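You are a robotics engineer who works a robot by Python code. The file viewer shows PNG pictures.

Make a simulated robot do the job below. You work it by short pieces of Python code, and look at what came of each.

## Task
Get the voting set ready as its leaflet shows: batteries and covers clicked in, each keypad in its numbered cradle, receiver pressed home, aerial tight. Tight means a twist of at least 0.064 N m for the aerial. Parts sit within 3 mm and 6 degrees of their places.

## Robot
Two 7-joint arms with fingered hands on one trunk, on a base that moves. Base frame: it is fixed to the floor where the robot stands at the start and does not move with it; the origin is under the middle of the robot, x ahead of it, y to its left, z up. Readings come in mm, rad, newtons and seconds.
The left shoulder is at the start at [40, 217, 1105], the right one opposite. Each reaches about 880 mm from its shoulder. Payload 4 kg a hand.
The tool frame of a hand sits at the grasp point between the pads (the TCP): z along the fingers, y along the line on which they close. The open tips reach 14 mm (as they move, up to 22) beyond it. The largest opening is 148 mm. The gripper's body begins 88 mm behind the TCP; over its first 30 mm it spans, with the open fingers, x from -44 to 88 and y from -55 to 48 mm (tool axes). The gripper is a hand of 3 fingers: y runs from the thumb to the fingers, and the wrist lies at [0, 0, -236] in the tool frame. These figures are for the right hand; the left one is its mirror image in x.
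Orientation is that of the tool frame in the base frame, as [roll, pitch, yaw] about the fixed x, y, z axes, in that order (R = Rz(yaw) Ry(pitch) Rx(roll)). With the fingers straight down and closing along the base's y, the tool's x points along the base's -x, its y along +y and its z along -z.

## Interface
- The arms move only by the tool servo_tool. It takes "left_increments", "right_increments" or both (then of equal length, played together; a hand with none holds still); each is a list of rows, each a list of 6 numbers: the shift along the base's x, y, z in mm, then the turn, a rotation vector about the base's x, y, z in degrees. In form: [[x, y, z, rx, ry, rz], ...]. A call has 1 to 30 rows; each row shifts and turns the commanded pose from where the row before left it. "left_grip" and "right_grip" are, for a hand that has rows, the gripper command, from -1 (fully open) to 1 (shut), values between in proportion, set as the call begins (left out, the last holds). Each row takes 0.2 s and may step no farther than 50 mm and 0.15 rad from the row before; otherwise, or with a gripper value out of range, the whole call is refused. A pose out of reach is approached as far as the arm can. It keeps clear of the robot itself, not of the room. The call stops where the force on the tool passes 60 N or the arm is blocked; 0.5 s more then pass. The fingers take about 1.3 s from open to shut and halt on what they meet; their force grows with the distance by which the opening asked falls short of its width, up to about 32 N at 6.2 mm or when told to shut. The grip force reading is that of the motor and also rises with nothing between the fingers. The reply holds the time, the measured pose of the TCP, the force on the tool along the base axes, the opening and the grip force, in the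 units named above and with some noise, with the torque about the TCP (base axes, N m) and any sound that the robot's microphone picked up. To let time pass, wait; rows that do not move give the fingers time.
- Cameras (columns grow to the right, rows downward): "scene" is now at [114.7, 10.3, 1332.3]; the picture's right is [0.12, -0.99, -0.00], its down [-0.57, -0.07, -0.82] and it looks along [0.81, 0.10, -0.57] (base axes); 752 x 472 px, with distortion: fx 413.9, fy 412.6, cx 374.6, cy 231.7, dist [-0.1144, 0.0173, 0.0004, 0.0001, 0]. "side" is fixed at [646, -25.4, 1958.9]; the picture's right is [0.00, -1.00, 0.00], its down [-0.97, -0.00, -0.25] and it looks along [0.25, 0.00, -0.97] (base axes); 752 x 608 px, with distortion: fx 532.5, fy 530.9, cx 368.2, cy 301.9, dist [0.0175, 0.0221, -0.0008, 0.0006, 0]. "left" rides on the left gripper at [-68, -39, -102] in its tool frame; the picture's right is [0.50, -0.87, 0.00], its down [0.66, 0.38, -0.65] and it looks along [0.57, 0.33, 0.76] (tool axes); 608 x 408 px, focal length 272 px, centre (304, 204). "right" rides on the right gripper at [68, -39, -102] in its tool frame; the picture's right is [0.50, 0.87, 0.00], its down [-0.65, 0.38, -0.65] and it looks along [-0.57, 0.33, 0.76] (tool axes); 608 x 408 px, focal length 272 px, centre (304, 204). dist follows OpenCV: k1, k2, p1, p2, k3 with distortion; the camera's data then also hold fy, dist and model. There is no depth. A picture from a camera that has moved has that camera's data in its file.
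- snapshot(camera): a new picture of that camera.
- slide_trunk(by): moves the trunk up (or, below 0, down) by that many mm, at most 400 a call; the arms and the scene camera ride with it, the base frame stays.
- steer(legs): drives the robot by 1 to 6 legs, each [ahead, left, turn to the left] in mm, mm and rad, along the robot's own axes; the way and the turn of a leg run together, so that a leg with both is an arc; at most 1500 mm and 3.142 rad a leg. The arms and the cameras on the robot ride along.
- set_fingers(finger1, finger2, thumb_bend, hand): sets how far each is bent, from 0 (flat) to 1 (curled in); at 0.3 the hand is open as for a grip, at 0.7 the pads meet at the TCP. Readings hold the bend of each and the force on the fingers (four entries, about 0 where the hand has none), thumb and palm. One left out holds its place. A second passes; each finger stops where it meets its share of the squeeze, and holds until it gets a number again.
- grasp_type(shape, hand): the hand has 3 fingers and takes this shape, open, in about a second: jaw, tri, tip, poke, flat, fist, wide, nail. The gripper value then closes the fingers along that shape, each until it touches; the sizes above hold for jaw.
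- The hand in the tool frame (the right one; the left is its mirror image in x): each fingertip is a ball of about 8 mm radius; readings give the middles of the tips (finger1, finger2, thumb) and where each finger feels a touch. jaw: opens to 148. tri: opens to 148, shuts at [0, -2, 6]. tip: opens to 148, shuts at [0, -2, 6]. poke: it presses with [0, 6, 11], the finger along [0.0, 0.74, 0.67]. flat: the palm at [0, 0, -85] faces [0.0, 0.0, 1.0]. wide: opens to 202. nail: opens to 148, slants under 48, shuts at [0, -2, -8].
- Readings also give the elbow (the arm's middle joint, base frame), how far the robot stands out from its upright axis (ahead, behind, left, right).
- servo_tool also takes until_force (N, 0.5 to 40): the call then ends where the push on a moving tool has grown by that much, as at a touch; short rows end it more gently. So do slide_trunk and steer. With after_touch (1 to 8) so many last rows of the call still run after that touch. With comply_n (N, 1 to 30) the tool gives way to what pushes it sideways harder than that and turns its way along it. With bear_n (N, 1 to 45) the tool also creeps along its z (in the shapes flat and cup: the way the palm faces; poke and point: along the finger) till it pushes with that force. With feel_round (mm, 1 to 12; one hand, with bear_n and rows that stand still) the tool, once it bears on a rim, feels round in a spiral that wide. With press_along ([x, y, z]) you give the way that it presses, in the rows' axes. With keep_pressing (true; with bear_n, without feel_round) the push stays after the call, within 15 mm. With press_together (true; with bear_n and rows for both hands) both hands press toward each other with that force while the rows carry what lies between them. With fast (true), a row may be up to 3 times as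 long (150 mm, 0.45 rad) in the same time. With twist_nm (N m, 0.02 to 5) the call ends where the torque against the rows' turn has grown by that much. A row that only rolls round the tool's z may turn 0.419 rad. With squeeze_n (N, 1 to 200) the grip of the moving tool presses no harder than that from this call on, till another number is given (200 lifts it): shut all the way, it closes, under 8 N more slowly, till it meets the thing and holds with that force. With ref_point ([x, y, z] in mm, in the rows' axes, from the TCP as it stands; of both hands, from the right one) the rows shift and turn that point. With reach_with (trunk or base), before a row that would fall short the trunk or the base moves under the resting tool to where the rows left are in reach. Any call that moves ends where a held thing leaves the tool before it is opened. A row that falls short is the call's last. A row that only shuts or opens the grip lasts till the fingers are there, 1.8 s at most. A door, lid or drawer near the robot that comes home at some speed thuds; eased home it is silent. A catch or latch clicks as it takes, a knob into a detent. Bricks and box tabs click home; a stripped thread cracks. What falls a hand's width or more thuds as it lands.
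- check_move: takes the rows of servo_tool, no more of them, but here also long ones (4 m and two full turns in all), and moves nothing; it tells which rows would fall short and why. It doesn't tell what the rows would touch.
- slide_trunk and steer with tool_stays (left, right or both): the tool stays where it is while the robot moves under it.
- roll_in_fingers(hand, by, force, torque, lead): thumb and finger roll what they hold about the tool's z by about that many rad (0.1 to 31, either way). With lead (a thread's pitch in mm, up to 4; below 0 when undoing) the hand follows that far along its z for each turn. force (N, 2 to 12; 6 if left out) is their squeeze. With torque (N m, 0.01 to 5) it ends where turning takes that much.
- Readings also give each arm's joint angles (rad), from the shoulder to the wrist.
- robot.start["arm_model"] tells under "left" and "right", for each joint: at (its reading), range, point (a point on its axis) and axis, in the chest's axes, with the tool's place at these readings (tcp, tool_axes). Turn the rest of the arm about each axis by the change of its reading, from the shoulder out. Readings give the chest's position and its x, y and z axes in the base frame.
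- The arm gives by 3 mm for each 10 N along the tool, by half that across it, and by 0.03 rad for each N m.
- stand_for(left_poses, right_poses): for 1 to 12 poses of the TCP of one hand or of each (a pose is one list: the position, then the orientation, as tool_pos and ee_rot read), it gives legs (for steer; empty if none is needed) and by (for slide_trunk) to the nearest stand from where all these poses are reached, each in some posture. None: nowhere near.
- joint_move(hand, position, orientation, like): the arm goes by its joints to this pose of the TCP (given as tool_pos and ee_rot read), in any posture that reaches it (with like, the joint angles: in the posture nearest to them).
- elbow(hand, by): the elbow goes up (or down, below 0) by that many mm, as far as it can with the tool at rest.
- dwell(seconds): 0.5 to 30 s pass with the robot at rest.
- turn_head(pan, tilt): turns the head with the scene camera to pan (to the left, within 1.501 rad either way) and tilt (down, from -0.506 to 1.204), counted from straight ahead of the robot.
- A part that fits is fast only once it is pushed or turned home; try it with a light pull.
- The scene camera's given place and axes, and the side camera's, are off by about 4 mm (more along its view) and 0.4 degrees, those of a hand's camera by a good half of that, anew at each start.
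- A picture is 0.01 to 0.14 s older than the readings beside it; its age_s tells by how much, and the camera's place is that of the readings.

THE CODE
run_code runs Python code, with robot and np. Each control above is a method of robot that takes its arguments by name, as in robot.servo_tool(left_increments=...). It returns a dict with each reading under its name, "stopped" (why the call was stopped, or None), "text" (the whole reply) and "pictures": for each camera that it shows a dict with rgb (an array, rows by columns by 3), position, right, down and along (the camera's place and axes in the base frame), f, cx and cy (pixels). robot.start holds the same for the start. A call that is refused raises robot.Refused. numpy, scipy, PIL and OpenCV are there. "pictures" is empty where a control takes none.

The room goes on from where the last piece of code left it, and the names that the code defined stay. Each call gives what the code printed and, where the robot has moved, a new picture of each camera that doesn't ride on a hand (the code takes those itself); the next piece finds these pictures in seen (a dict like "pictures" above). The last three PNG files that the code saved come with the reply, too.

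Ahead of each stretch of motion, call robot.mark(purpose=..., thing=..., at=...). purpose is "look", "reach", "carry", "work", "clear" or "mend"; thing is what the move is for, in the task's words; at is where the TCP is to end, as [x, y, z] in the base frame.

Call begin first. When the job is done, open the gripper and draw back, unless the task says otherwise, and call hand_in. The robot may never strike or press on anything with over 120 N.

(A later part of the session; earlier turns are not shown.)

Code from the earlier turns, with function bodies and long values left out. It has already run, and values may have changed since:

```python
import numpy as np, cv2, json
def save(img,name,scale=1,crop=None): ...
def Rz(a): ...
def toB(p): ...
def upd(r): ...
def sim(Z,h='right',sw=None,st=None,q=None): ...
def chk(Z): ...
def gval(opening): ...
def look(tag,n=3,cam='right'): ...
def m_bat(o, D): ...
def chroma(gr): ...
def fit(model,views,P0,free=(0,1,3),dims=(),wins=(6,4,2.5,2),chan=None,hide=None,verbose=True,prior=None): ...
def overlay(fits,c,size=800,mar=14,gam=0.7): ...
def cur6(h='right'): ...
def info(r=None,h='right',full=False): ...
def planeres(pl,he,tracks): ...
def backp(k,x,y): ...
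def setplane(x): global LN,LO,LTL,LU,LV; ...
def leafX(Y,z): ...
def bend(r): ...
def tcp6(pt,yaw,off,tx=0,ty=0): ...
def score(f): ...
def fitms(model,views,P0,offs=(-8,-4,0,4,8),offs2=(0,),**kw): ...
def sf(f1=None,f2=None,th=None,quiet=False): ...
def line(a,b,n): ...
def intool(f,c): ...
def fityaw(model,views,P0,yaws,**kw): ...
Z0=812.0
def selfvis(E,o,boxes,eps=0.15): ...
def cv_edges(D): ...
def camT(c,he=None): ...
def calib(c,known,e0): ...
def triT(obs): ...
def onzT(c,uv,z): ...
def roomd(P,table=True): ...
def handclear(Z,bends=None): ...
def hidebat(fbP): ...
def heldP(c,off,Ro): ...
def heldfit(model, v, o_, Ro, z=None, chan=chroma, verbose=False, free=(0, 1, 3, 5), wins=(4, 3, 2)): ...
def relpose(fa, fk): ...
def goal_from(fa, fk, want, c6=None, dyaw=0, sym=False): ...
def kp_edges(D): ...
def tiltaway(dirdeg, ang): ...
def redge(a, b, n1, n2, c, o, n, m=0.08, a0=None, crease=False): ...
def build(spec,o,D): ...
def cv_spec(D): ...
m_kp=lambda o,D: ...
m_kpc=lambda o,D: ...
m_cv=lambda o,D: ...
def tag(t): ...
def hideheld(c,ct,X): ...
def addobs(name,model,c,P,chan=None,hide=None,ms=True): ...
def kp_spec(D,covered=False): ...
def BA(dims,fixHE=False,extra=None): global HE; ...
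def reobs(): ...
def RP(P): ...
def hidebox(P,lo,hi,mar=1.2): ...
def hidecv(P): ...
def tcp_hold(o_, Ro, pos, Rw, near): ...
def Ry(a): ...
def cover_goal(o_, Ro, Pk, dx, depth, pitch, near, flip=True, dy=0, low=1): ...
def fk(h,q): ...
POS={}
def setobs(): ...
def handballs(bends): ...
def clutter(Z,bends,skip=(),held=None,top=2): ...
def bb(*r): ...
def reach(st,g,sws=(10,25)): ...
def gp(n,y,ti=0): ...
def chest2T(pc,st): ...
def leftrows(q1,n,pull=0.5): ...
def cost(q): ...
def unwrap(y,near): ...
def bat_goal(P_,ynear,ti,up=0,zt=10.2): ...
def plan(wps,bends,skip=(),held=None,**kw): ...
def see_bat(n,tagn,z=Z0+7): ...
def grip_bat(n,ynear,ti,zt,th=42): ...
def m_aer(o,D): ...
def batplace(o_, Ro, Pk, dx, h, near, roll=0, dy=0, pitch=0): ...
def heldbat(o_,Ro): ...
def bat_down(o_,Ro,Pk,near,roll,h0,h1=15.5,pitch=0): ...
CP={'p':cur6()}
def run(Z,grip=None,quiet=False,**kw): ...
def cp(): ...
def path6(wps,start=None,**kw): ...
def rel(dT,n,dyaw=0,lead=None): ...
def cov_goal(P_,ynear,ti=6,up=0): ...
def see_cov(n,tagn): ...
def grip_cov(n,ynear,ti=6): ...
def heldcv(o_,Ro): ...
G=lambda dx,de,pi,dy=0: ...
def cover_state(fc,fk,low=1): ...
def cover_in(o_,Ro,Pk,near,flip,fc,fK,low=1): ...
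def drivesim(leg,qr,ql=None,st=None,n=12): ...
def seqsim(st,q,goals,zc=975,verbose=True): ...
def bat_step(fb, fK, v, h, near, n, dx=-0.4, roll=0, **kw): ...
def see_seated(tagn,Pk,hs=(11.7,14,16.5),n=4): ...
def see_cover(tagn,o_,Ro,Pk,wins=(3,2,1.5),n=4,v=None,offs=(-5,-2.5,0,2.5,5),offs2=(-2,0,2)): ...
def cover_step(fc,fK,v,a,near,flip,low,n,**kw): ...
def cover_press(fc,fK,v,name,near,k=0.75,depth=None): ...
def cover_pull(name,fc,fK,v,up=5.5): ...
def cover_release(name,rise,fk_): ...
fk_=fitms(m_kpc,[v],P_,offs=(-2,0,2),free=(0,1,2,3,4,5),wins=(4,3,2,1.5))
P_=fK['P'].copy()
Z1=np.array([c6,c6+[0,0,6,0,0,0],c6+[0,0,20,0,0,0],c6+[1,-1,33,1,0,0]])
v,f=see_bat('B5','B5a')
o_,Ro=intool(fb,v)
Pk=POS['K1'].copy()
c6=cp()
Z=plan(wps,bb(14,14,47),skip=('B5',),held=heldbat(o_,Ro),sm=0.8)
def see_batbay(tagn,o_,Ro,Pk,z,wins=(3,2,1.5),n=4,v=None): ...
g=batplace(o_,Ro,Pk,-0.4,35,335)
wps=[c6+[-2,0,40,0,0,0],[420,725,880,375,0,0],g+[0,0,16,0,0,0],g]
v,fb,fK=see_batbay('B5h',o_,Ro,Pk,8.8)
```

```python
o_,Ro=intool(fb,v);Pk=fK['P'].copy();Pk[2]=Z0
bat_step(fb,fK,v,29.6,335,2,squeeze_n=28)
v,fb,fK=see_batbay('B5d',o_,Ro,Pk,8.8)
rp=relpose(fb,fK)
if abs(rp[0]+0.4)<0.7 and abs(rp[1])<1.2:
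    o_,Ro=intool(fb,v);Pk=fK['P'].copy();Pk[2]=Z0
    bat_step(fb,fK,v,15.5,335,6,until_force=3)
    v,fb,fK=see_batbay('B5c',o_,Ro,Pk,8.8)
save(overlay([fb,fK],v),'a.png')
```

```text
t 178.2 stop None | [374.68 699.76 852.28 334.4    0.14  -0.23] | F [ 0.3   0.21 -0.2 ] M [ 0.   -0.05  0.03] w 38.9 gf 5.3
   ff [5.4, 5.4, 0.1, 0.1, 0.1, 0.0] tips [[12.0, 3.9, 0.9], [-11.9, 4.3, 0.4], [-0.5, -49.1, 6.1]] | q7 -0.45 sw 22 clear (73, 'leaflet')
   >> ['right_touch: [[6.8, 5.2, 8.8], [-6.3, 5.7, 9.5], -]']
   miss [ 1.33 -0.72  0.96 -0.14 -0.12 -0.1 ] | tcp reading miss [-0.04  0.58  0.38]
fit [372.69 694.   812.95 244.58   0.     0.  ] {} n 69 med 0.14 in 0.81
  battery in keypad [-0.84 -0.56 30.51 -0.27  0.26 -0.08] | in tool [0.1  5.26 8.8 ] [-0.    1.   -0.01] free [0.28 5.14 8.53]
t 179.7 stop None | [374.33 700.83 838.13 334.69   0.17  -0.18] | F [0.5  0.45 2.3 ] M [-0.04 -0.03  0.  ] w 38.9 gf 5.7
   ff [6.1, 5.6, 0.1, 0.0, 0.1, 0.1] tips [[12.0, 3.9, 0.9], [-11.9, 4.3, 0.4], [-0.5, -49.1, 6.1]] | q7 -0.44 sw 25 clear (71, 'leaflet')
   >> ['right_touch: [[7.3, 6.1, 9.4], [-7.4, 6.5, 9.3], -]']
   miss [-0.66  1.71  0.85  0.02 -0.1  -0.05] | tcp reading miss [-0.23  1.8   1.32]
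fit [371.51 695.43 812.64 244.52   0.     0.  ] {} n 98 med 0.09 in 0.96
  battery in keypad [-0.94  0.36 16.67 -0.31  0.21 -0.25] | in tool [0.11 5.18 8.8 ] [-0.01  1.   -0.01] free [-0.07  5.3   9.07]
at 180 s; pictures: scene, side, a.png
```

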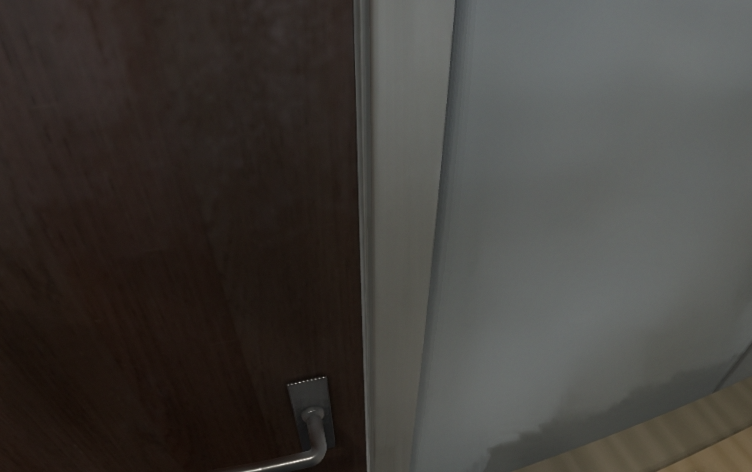

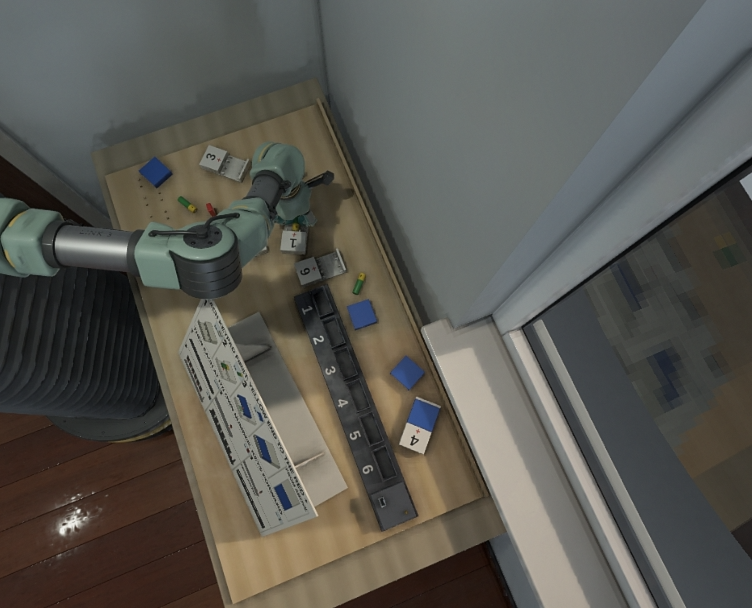

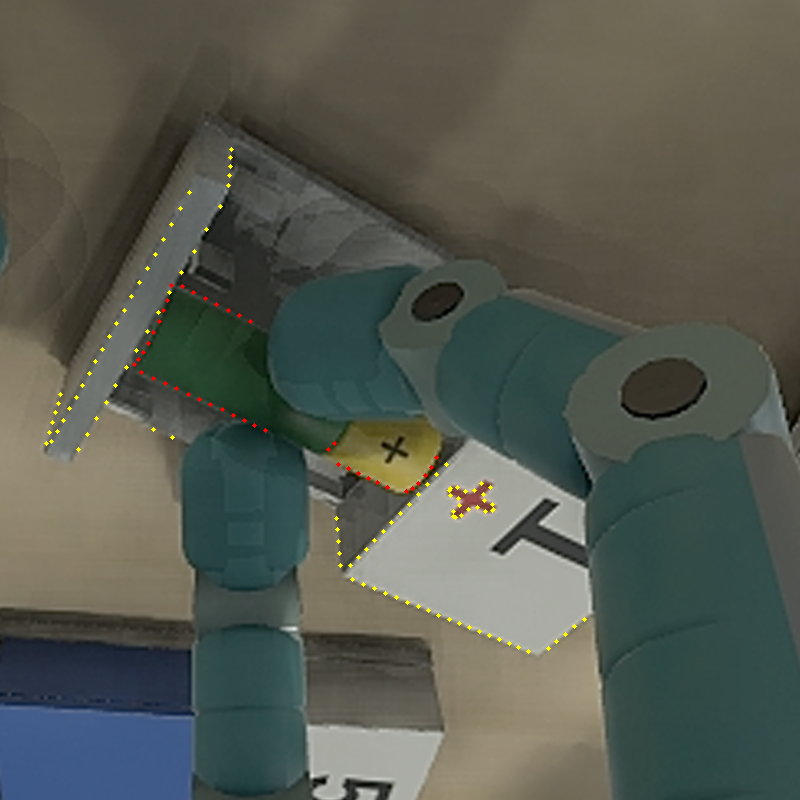

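```python
def bat_press(name,fK,dep=11):
    robot.mark(purpose='work',thing='battery of keypad '+name,at=toB(cur6()[:3]-[0,0,5]).tolist())
    r=upd(robot.set_fingers(hand='right',finger1=0.9,finger2=0.9));info()
    CP['p']=cur6();Pk=fK['P'].copy();Pk[2]=Z0
    r=run(rel([0,0,-dep],8),until_force=17);return r
def see_seated(tagn,Pk,hs=(11.7,14,16.5),n=4,v=None):
    v=v or look(tagn,n);P_=Pk.copy();P_[2]=Z0+12
    fK=fitms(m_kp,[v],Pk,offs=(-5,-2.5,0,2.5,5),offs2=(-2,0,2),free=(0,1,2,3),hide=hidebox(P_,[-27,-9,-7],[28,9,12],0.8),wins=(3,2,1.5));best=None
    for h in hs:
        P_=fK['P'].copy();P_[2]+=h;fb=fit(m_bat,[v],P_,free=(0,1,2,3,5),chan=chroma,wins=(3,2),verbose=False)
        if best is None or score(fb)>score(best):best=fb
    Rk=Rz(np.radians(fK['P'][3]));c=camT(v)['position'];d=best['P'][:3]-c;s=((fK['P'][:3]-c)@Rk[:,1])/(d@Rk[:,1]);X=Rk.T@(c+s*d-fK['P'][:3])
    print('  battery free',relpose(best,fK),'| on the middle line',X);return v,best,fK
bat_press('1',fK)
v,fb,fK=see_seated('B5p',fK['P'])
save(overlay([fb,fK],v),'a.png')
```

```text
t 180.6 stop None | [373.74 700.65 837.15 334.77   0.16  -0.1 ] | F [-0.68 -1.45  1.  ] M [-0.02 -0.02 -0.02] w 36.0 gf 10.7
   ff [10.9, 10.6, 0.0, 0.1, 0.0, 0.1] tips [[12.2, 1.0, 0.1], [-11.8, 0.8, -0.1], [-0.5, -49.1, 6.1]] | q7 -0.44 sw 25 clear (71, 'leaflet')
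   >> ['right_mean force: [-0.26, -0.27, 1.39]', 'right_touch: [[7.4, 2.1, 7.4], [-7.5, 2.6, 8.1], -]']
t 182.6 stop None | [373.83 701.02 829.52 334.78   0.05  -0.2 ] | F [ 1.14 -1.2   7.8 ] M [-0.   -0.01 -0.01] w 35.5 gf 12.8
   ff [13.4, 12.7, 0.1, 0.0, 0.0, 0.0] tips [[12.2, 0.3, -0.2], [-11.7, 0.1, 0.2], [-0.5, -49.1, 6.1]] | q7 -0.43 sw 27 clear (70, 'leaflet')
   >> ['right_touch: [[7.4, 0.9, 6.1], [-6.1, 2.5, 7.3], -]', 'heard: snap']
   miss [ 0.1   0.37  3.37  0.01 -0.11 -0.11] | tcp reading miss [ 0.56 -0.09  3.15]
fit [373.26 698.9  812.9  245.29   0.     0.  ] {} n 86 med 0.11 in 0.94
  battery free [-0.62 -0.78 10.17  0.02  0.   -0.73] | on the middle line [-1.07 -0.   11.4 ]
at 183 s; pictures: scene, side, a.png
```

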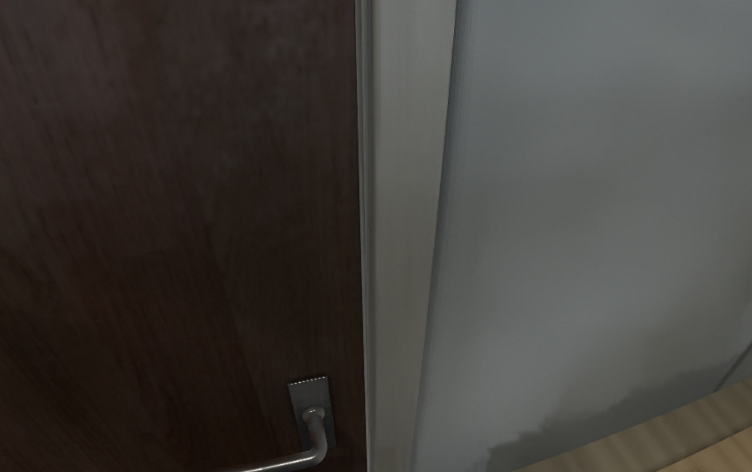

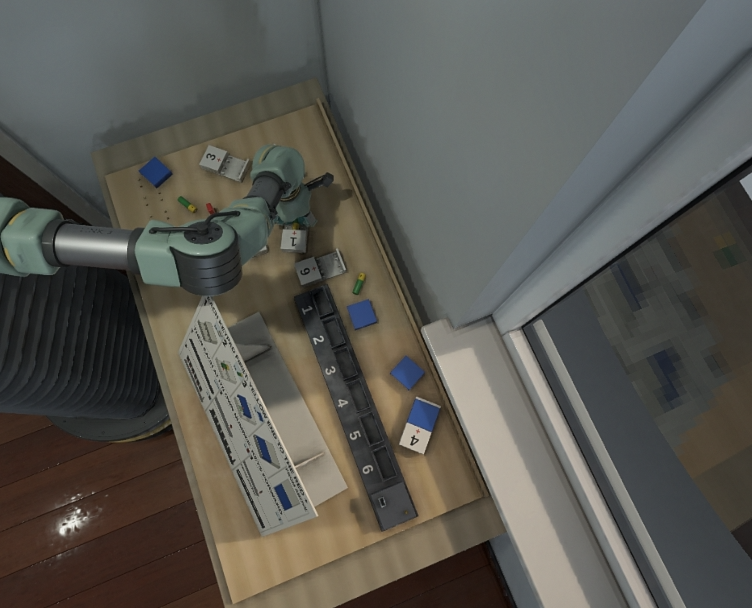

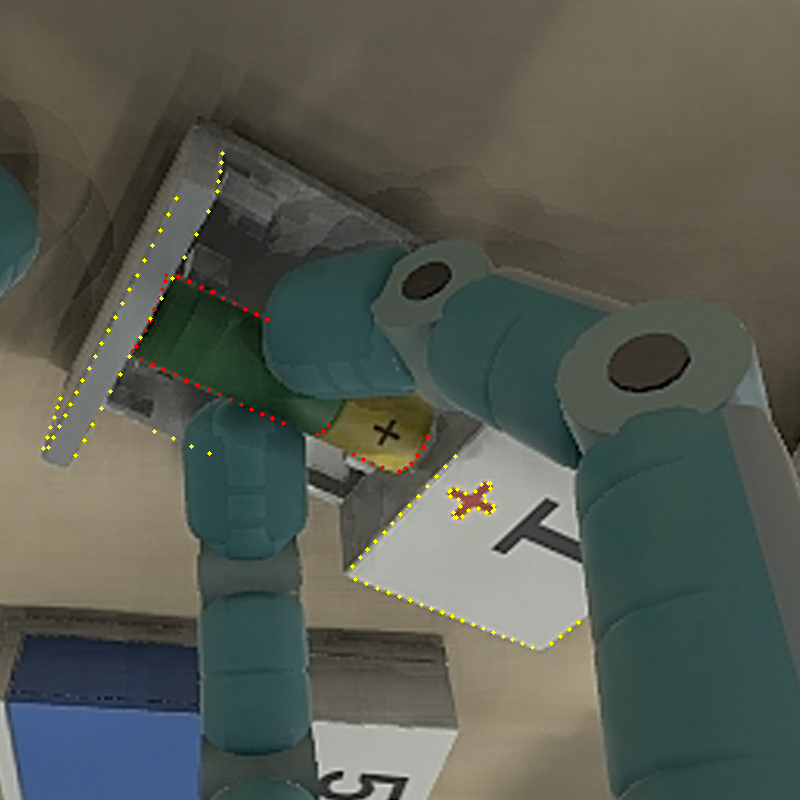

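```python
def bat_pull(name,fK,up=7.0):
    zc=cur6()[2];c6=cp();g=c6.copy();g[2]=zc+up
    robot.mark(purpose='work',thing='battery of keypad '+name+' (light pull)',at=toB(g[:3]).tolist())
    run(line(c6,g,3),quiet=True);rise=cur6()[2]-zc
    v=look('K'+name+'bu',4);best=None
    for rz in(0,0.5,1):
        P_=fK['P'].copy();h=max(0,rise-1)*rz;P_[2]+=h;P_[5]=np.degrees(h/72.);hb=P_.copy();hb[2]+=12
        f=fit(m_kp,[v],P_,free=(0,1,2,3,5),hide=hidebox(hb,[-27,-9,-7],[28,9,12],0.8),wins=(4,3,2,1.5),verbose=False)
        if best is None or score(f)>score(best):best=f
    print('  tcp rose',round(rise,1),'keypad',best['P'],'rose',round(best['P'][2]-fK['P'][2],1),'score',round(score(best)));save(overlay([best],v),'a.png');return rise,best
rise,fk_=bat_pull('1',fK)
```

```text
tcp rose 8.0 keypad [373.43 697.53 820.44 245.4    0.     2.35] rose 7.5 score 97
at 184 s; pictures: scene, side, a.png
```

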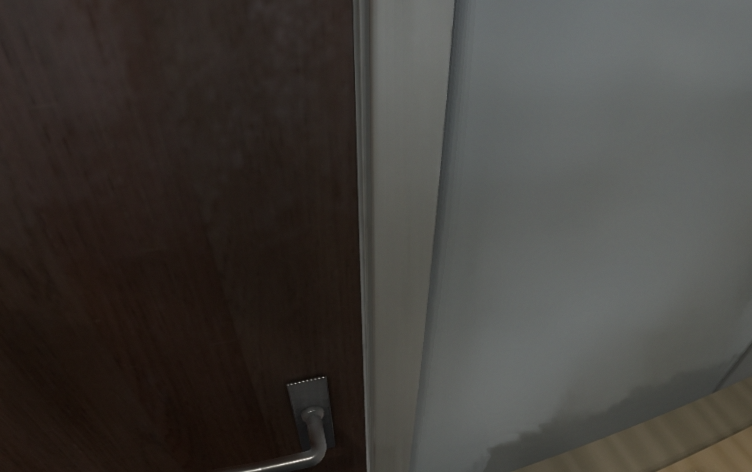

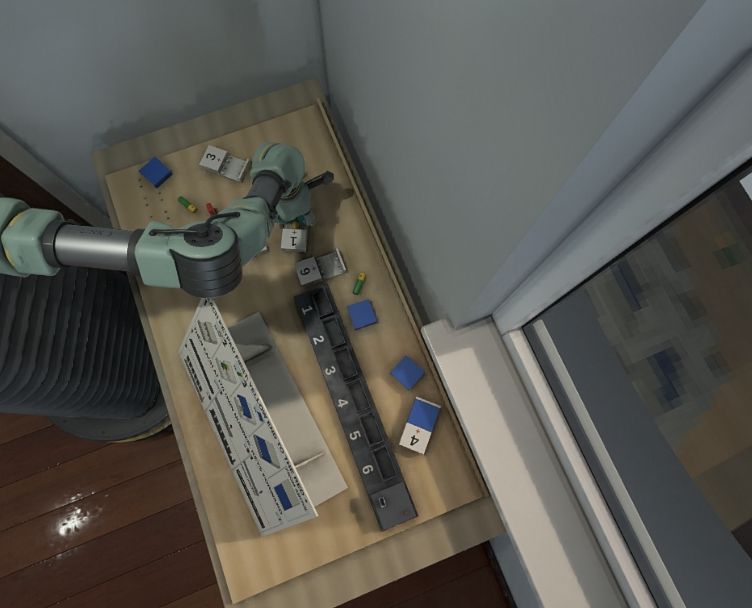

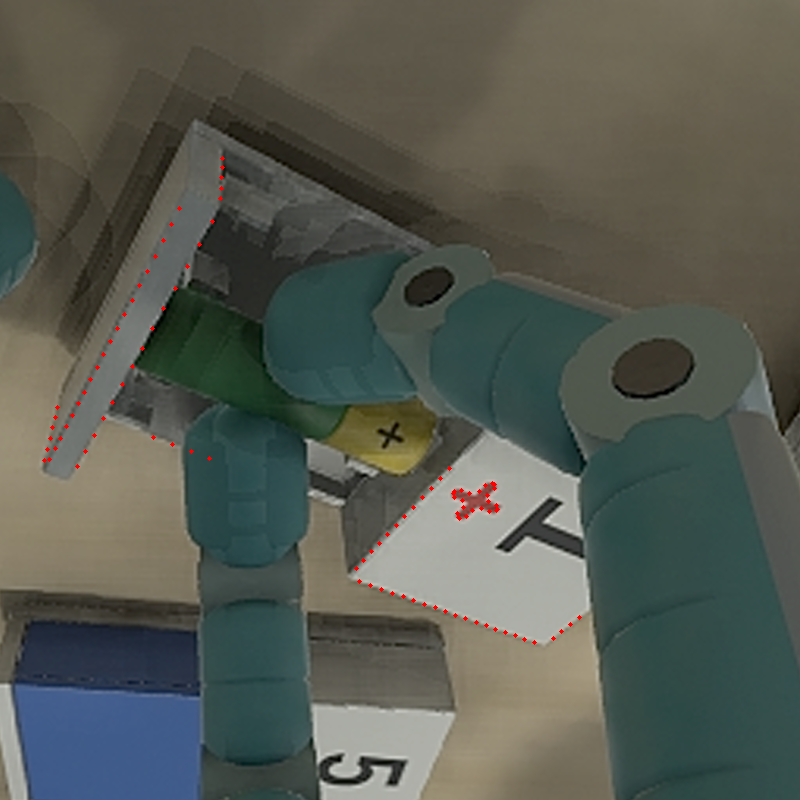

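```python
def bat_release(name,rise,fK):
    robot.mark(purpose='clear',thing='keypad '+name,at=toB(cur6()[:3]+[0,0,40]).tolist())
    run(rel([0,0,-(rise-1.2)],2),quiet=True);sf(18,18)
    v,fb,f=see_seated('K'+name+'br',fK['P']);POS['K'+name]=f['P'].copy();POS['K'+name][2]=Z0;setobs()
bat_release('1',rise,fK)
c6=cp();g=bat_goal(POS['B4'],390,1,26,9.8);print(g)
Z1=np.array([c6,c6+[0,0,6,0,0,0],c6+[0,0,20,0,0,0],c6+[-1,1,35,0,0,0]])
wps=[[325,765,915,350,0,0],[215,840,925,378,0,0],g+[0,0,30,0,0,0],g]
Z=path6(wps,start=Z1[-1],sm=0.9);sim(np.vstack([Z1,Z[1:]]));print(len(Z),clutter(Z,bb(30,30,49),(),None,4),clutter([bat_goal(POS['B4'],390,1,0,9.8)],bb(30,30,47),('B4',),None,3));chk(np.vstack([Z1,Z[1:]]))
```

```text
t 185.7 stop None | [373.73 701.08 831.46 334.77   0.13  -0.16] | F [ 0.24 -0.2   1.7 ] M [-0.03  0.01 -0.04] w 45.0 gf 0.8
   ff [0.6, 1.0, 0.1, 0.0, 0.1, 0.0] tips [[15.9, 9.0, 4.7], [-15.9, 8.9, 5.4], [-0.5, -49.1, 6.1]] | q7 -0.43 sw 27 clear (71, 'leaflet')
   >> ['right_mean force: [-0.05, 0.09, 0.0]', 'right_touch: [[13.4, 11.1, 14.1], [-14.6, 9.0, 14.4], -]']
fit [372.28 697.36 813.22 245.34   0.     0.  ] {} n 102 med 0.11 in 0.94
  battery free [-0.7  -0.55 10.64 -0.03  0.   -0.  ] | on the middle line [-1.02  0.   11.51]
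[148.35 836.82 854.94 390.93   0.86   0.51]
  sim sw=None: rows 14 maxerr 0.0 minclear 72 leaflet @row 0; end q [ 1.27  1.48 -1.79  2.32 -2.37  1.42 -0.43] sw 18 q7 range -0.58..-0.43
12 [('K1', 15.3, 0, 35), ('B4', 20.1, 11, 17), ('C5', 27.5, 11, 53), ('receiver', 34.0, 6, 35)] [('C5', 18.7, 0, 47), ('receiver', 40.2, 0, 4), ('K3', 55.2, 0, 9)]
  check: every row is in reach
right fingertips at the last pose, as now bent (base frame): [[1185.0, 388.0, 849.0], [1160.0, 408.0, 849.0], [1208.0, 444.0, 849.0]]
at 186 s; pictures: scene, side
```

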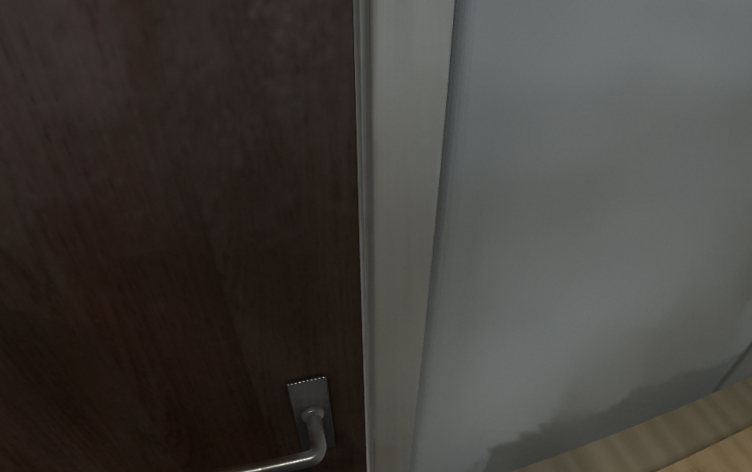

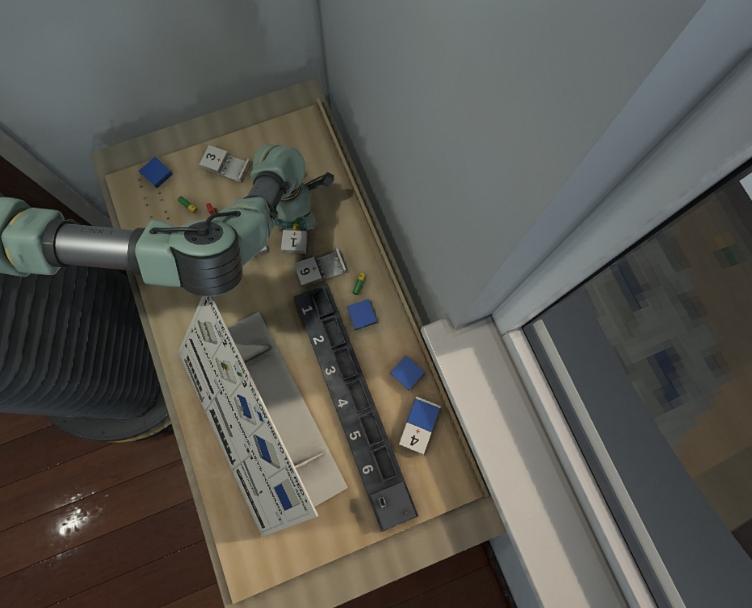

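```python
run(Z1,quiet=True)
robot.mark(purpose='reach',thing='battery for keypad 3',at=toB(bat_goal(POS['B4'],390,1,0,9.8)[:3]).tolist())
Z=path6(wps,sm=0.9);run(Z,grip=gval(44),squeeze_n=14)
v,f=see_bat('B4','B4a')
save(overlay(f,v,600),'a.png');save(v['rgb'],'b.png',1.5)
```

```text
t 189.6 stop None | [147.45 837.17 854.9  391.02   0.84   0.58] | F [ 0.95 -0.05 -0.1 ] M [ 0.02 -0.03  0.03] w 44.5 gf 0.0
   ff [0.0, 0.0, 0.0, 0.0, 0.1, 0.0] tips [[25.8, 15.8, 6.7], [-25.6, 14.6, 6.1], [0.2, -30.1, 5.9]] | q7 -0.43 sw 17 clear (84, 'leaflet')
   miss [-0.91  0.36 -0.04  0.09 -0.02  0.07] | tcp reading miss [-0.02  0.59  1.86]
fit [150.87 830.72 819.   300.39   0.     0.  ] {} n 66 med 0.19 in 0.89
   free z [151.13 831.07 819.8  300.4 ] in tool [-0.35  7.93 35.76]
at 190 s; pictures: scene, side, a.png, b.png
```

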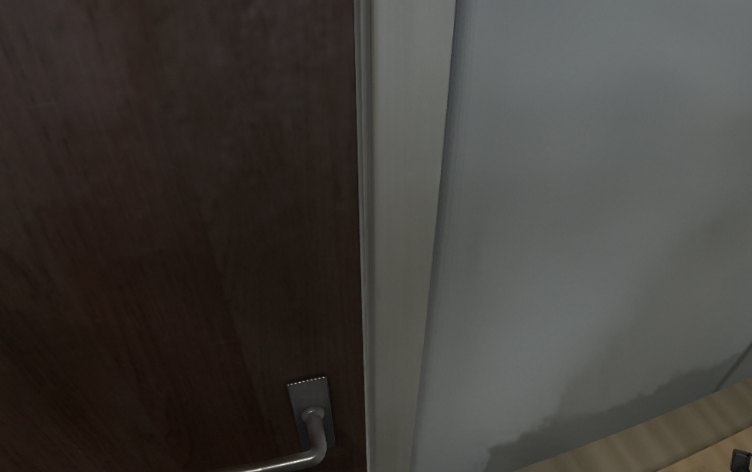

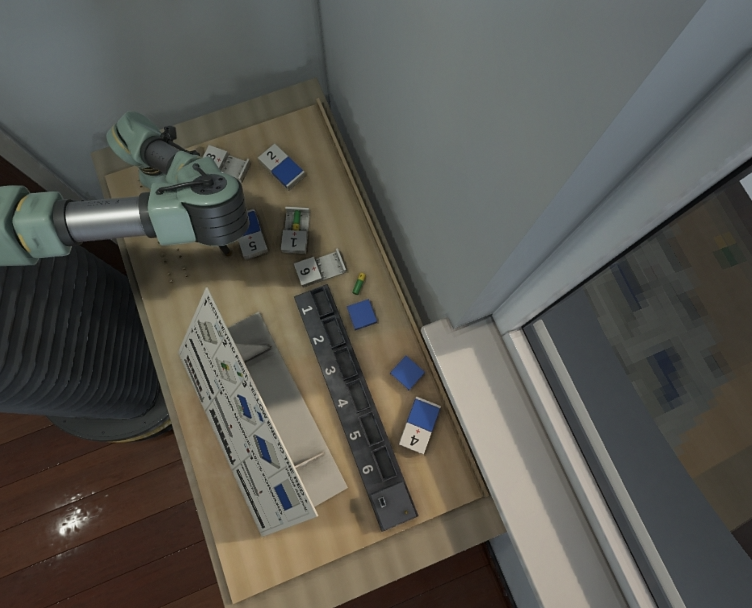

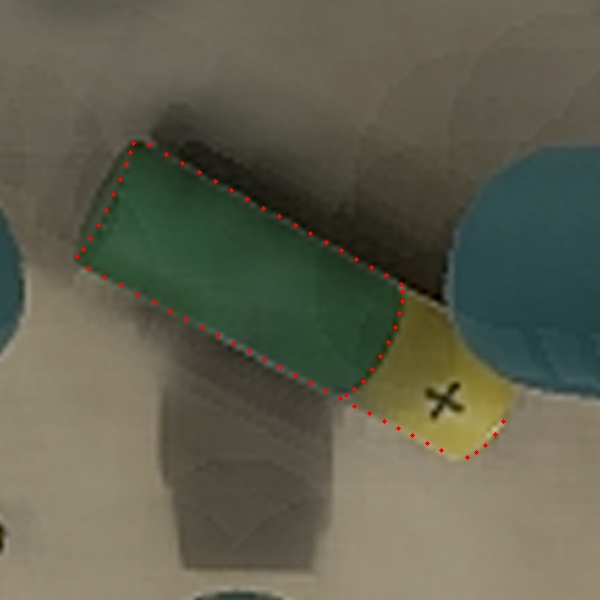

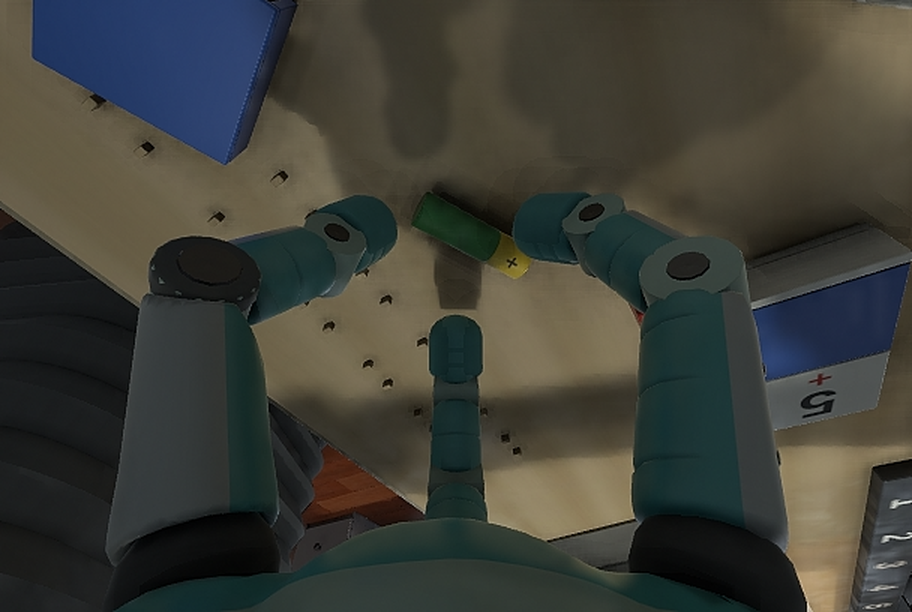

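```python
v,fb=grip_bat('B4',390,1,9.8,th=46)
save(overlay(fb,v,600),'a.png')
o_,Ro=intool(fb,v);POS.pop('B4');setobs();Pk=POS['K3'].copy();g=batplace(o_,Ro,Pk,-0.4,35,228);print(g)
c6=cp();wps=[c6+[0,2,40,-3,0,0],[200,865,900,325,0,0],[260,875,895,260,0,0],g+[0,0,16,0,0,0],g]
Z=plan(wps,bb(14,14,47),held=heldbat(o_,Ro),sm=0.9);print(len(Z))
```

```text
t 190.9 stop None | [145.08 837.89 829.27 390.41   0.94   0.56] | F [-0.39  0.37 -0.7 ] M [ 0.02 -0.02 -0.03] w 44.5 gf 0.0
   ff [0.1, 0.0, 0.0, 0.0, 0.0, 0.0] tips [[25.8, 15.8, 6.7], [-25.6, 14.6, 6.1], [0.2, -30.1, 5.9]] | q7 -0.37 sw 20 clear (81, 'table')
   miss [-1.83  0.42  0.34  0.02  0.08  0.05] | tcp reading miss [-2.11  0.25  0.56]
fit [151.32 831.1  819.   300.24   0.     0.  ] {} n 78 med 0.22 in 0.87
   free z [151.12 830.86 818.48 300.23] in tool [ 1.94  9.2  10.1 ]
t 192.2 stop None | [145.22 837.73 829.28 390.41   0.95   0.57] | F [ 0.2   0.78 -0.3 ] M [0.01 0.01 0.01] w 37.5 gf 5.4
   ff [5.3, 5.4, 0.1, 0.1, 0.0, 0.0] tips [[12.6, 3.6, 1.1], [-12.2, 3.4, 1.2], [-0.8, -47.1, 5.9]] | q7 -0.37 sw 20 clear (81, 'table')
   >> ['right_mean force: [-0.06, 0.01, -0.09]', 'right_touch: [[7.2, 6.1, 8.7], [-7.1, 5.7, 9.4], -]']
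fit [148.79 834.07 820.8  -60.92  -0.     3.87] {} n 43 med 0.13 in 0.95
   held [1.23 5.13 8.38] [[-0.02  1.   -0.  ]
 [ 1.    0.02  0.05]
 [ 0.05 -0.   -1.  ]]
[286.55 878.81 855.13 229.2    1.86   2.05]
  sim sw=None: rows 24 maxerr 0.0 minclear 81 table @row 0; end q [ 1.15  1.44 -1.53  1.78 -2.07  1.41  1.84] sw 14 q7 range -0.37..1.84
  clutter [('K3', 5.5, 23, 70), ('C5', 18.4, 0, 49), ('K2', 20.8, 23, 53)]
  check: every row is in reach
25
at 192 s; pictures: scene, side, a.png
```

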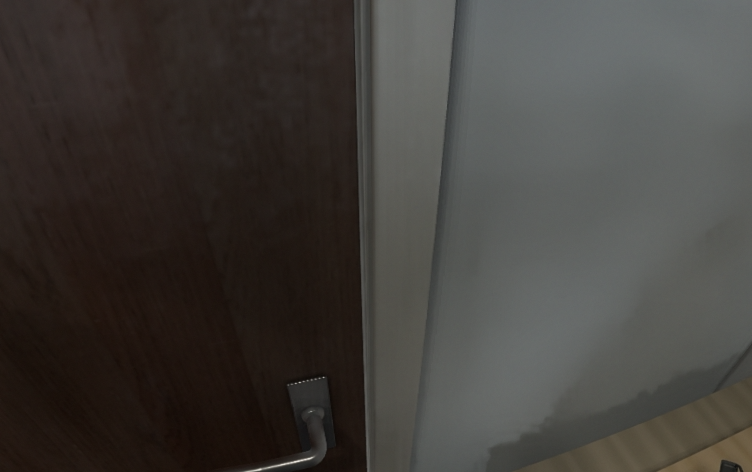

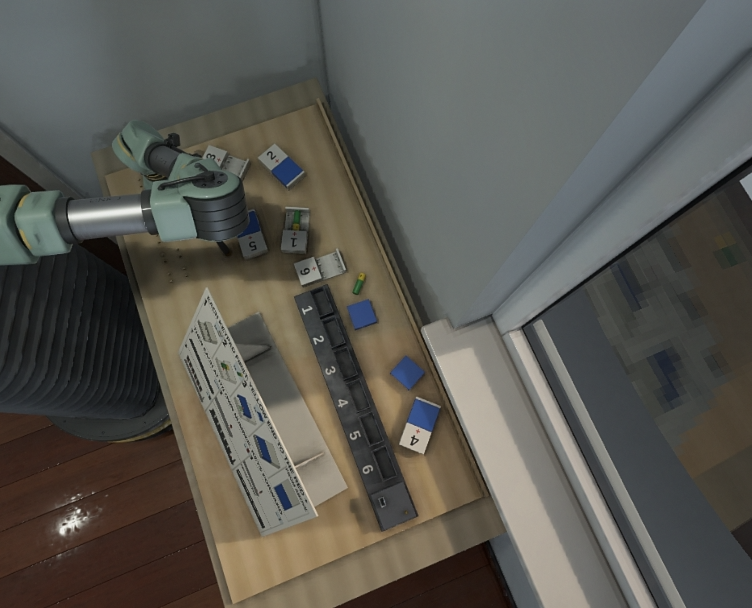

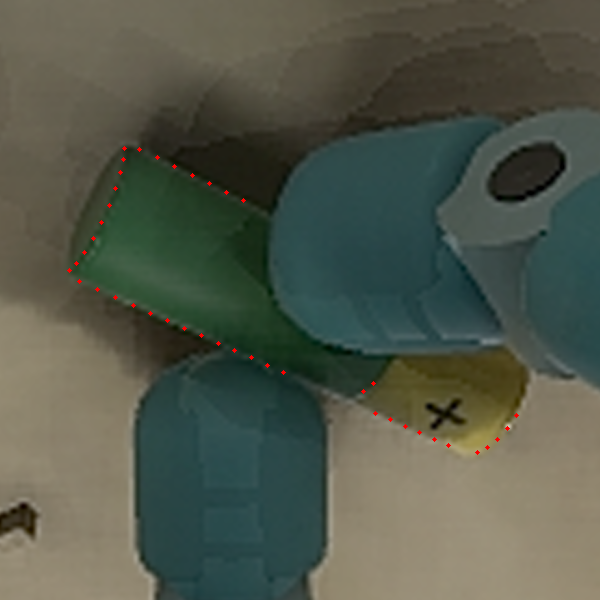

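```python
Ro_=Ro.copy();Ro_[2,0]*=0.5;Ro_[:,0]/=np.linalg.norm(Ro_[:,0])
g=batplace(o_,Ro_,Pk,-0.4,36,228);wps[-2:]=[g+[0,0,16,0,0,0],g]
robot.mark(purpose='carry',thing='battery for keypad 3',at=toB(batplace(o_,Ro,Pk,-0.4,16,228)[:3]).tolist())
run(path6(wps,sm=0.9))
v,fb,fK=see_batbay('B4h',o_,Ro,Pk,8.9)
save(overlay([fb,fK],v),'a.png')
```

```text
t 197.6 stop None | [284.53 879.19 856.47 229.12   0.77   1.17] | F [ 0.47 -0.18  0.7 ] M [-0.02 -0.   -0.03] w 37.6 gf 5.2
   ff [5.1, 5.0, 0.0, 0.1, 0.0, 0.0] tips [[12.6, 3.6, 1.1], [-12.2, 3.4, 1.2], [-0.8, -47.1, 5.9]] | q7 1.86 sw 14 clear (92, 'leaflet')
   >> ['right_touch: [[6.6, 6.5, 8.6], [-6.9, 5.5, 8.8], -]']
   miss [-1.88  0.24  0.21 -0.08 -0.16  0.14] | tcp reading miss [-1.22 -0.54  0.84]
fit [280.08 880.17 812.73 138.1    0.     0.  ] {} n 70 med 0.15 in 0.93
  battery in keypad [ 1.49 -1.07 34.97 -0.33  0.24  0.94] | in tool [1.04 5.27 8.9 ] [-0.02  1.    0.04] free [0.73 5.48 9.37]
at 198 s; pictures: scene, side, a.png
```

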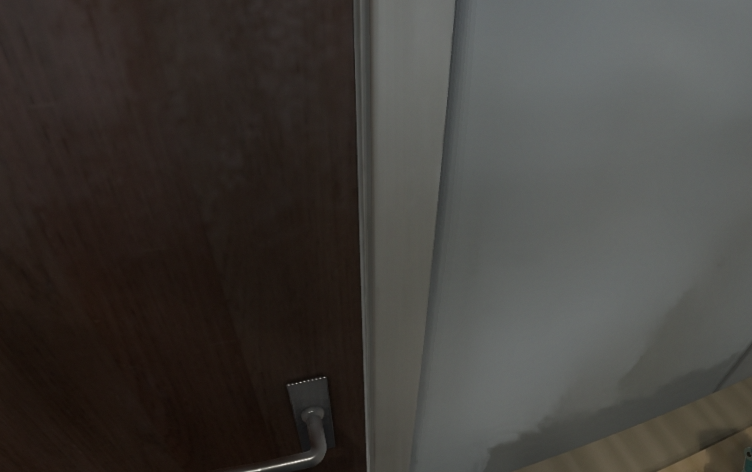

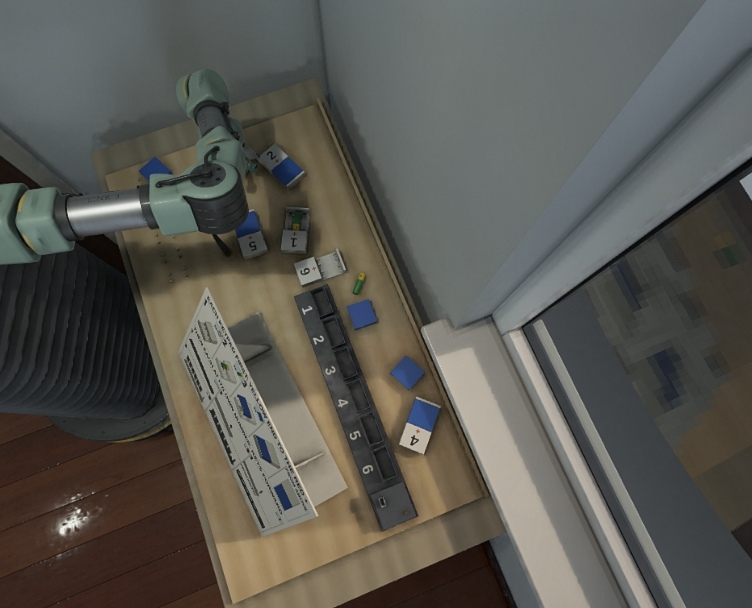

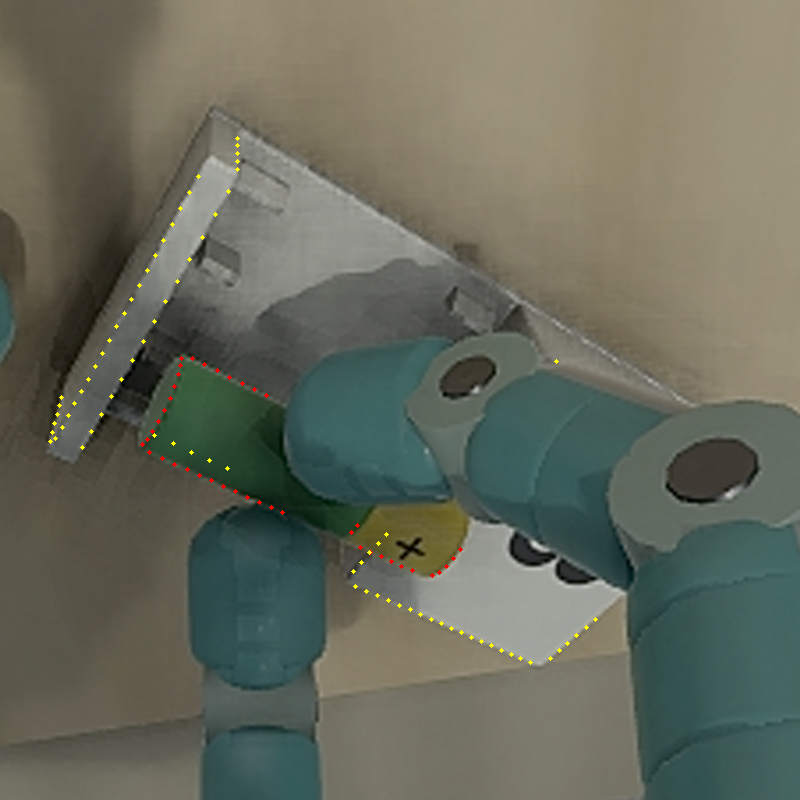

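```python
o_,Ro=intool(fb,v);Pk=fK['P'].copy();Pk[2]=Z0
bat_step(fb,fK,v,29.8,228,2,squeeze_n=28)
v,fb,fK=see_batbay('B4d',o_,Ro,Pk,8.9)
rp=relpose(fb,fK)
if abs(rp[0]+0.4)<0.7 and abs(rp[1])<1.2:
    o_,Ro=intool(fb,v);Pk=fK['P'].copy();Pk[2]=Z0
    bat_step(fb,fK,v,15.5,228,6,until_force=3)
    v,fb,fK=see_batbay('B4c',o_,Ro,Pk,8.9)
save(overlay([fb,fK],v),'a.png')
```

```text
t 198.4 stop None | [285.72 876.79 849.31 229.65   1.38   1.72] | F [ 0.48  0.13 -0.4 ] M [0.01 0.05 0.01] w 37.6 gf 5.2
   ff [5.1, 5.2, 0.1, 0.0, 0.0, 0.1] tips [[12.6, 3.6, 1.1], [-12.2, 3.4, 1.2], [-0.8, -47.1, 5.9]] | q7 1.85 sw 15 clear (90, 'leaflet')
   >> ['right_touch: [[6.7, 6.4, 9.2], [-7.0, 5.7, 8.8], -]']
   miss [ 0.4  -0.25 -1.9   0.19 -0.17 -0.01] | tcp reading miss [ 0.89 -0.65 -0.31]
fit [280.48 879.69 811.72 137.99   0.     0.  ] {} n 71 med 0.19 in 0.96
  battery in keypad [-0.24 -0.18 28.91 -0.01  0.15  0.34] | in tool [0.99 5.29 8.9 ] [-0.03  1.    0.04] free [0.99 5.29 8.91]
t 200.4 stop stopped in row 6 (right hand): the force on the tool changed by as much as was asked; the commanded pose now lies on the row's line, as far along as the tool got | [286.4  876.78 839.21 229.5    1.86   1.51] | F [-0.26 -0.11 -0.3 ] M [-0.02  0.01  0.  ] w 37.5 gf 5.6
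   ff [5.2, 5.2, 0.1, 0.1, 0.0, 0.0] tips [[12.6, 3.6, 1.1], [-12.2, 3.4, 1.2], [-0.8, -47.1, 5.9]] | q7 1.87 sw 16 clear (89, 'leaflet')
   >> ['right_touch: [[7.3, 6.2, 8.9], [-7.1, 6.2, 8.8], -]', "stopped in row 6 (right hand): the force on the tool changed by as much as was asked; the commanded pose now lies on the row's line, as far along as the tool got"]
   miss [ 0.66  0.28  3.34 -0.16  0.16 -0.37] | tcp reading miss [-0.61 -0.12  2.52]
fit [280.51 880.47 813.51 138.2    0.     0.  ] {} n 95 med 0.11 in 0.96
  battery in keypad [-1.35 -0.3  17.02 -0.4  -0.34 -2.44] | in tool [0.82 5.16 8.9 ] [-0.03  1.   -0.  ] free [0.37 5.49 9.56]
at 200 s; pictures: scene, side, a.png
```

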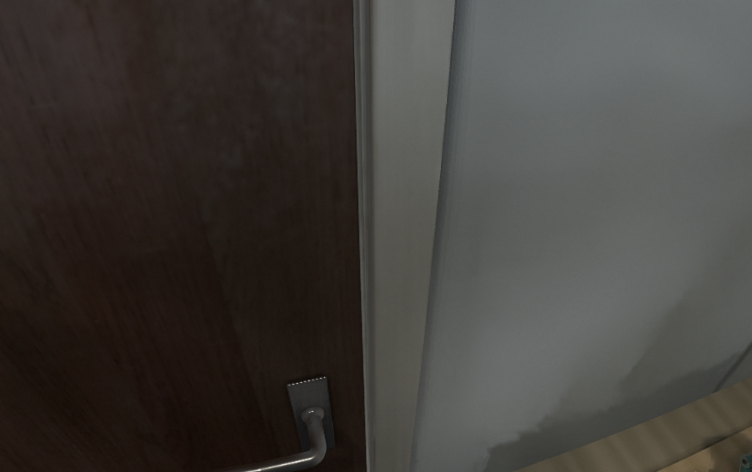

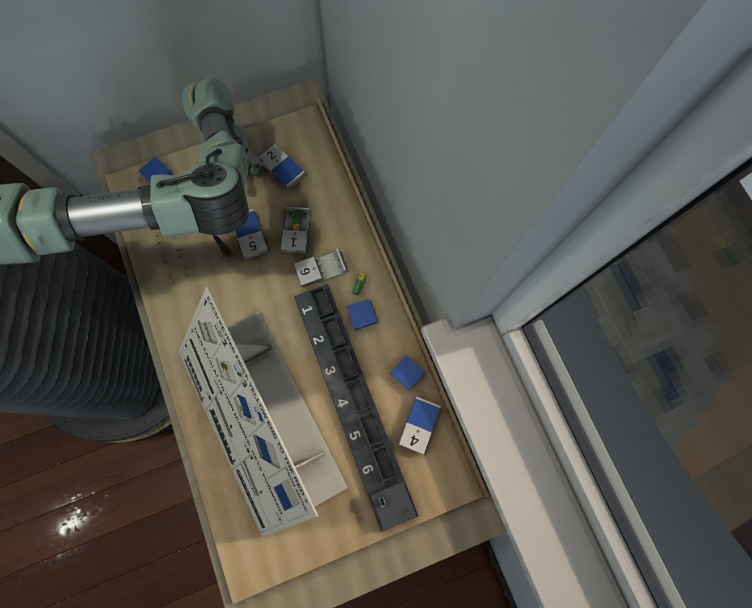

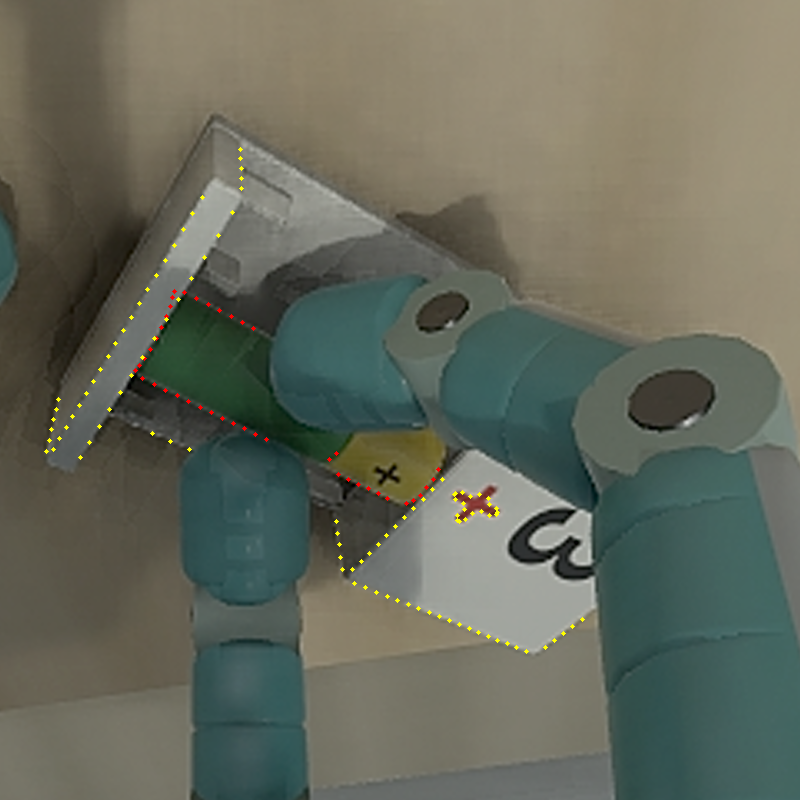

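```python
r=bat_press('3',fK,12)
v,fb,fK=see_seated('B4p',fK['P'])
save(overlay([fb,fK],v),'b.png')
if 'snap' in r['text']:rise,fk_=bat_pull('3',fK,6)
```

```text
t 201.3 stop None | [286.11 876.97 837.44 229.61   1.8    1.54] | F [ 0.26 -0.43  0.3 ] M [ 0.02 -0.02 -0.02] w 34.1 gf 10.0
   ff [10.3, 10.2, 0.1, 0.1, 0.0, 0.1] tips [[11.9, -0.1, 0.8], [-12.3, 0.1, 0.2], [-0.8, -47.1, 5.9]] | q7 1.87 sw 16 clear (89, 'leaflet')
   >> ['right_mean force: [-0.05, 0.32, 0.11]', 'right_touch: [[7.0, 3.1, 8.6], [-6.7, 1.9, 7.4], -]']
t 203.3 stop None | [286.62 879.57 832.97 229.62   2.11   1.51] | F [-0.27 -2.04 11.3 ] M [-0.04  0.04 -0.01] w 33.4 gf 13.9
   ff [14.4, 14.2, 0.1, 0.0, 0.0, 0.1] tips [[12.5, -0.2, 0.1], [-10.3, 0.5, -2.0], [-0.8, -47.1, 5.9]] | q7 1.87 sw 17 clear (82, 'table')
   >> ['right_touch: [[8.0, 0.7, 8.9], [-6.5, 1.3, 7.1], -]', 'heard: snap']
   miss [ 0.52  2.6   7.54  0.02  0.31 -0.02] | tcp reading miss [0.22 2.16 6.36]
fit [283.95 879.41 814.01 137.84   0.     0.  ] {} n 93 med 0.12 in 0.95
  battery free [-1.09  0.22 11.53 -0.56  0.    1.95] | on the middle line [-0.93 -0.   11.18]
  tcp rose 6.2 keypad [284.85 875.65 819.7  136.34   0.     4.85] rose 5.7 score 83
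at 204 s; pictures: scene, side, b.png, a.png
```

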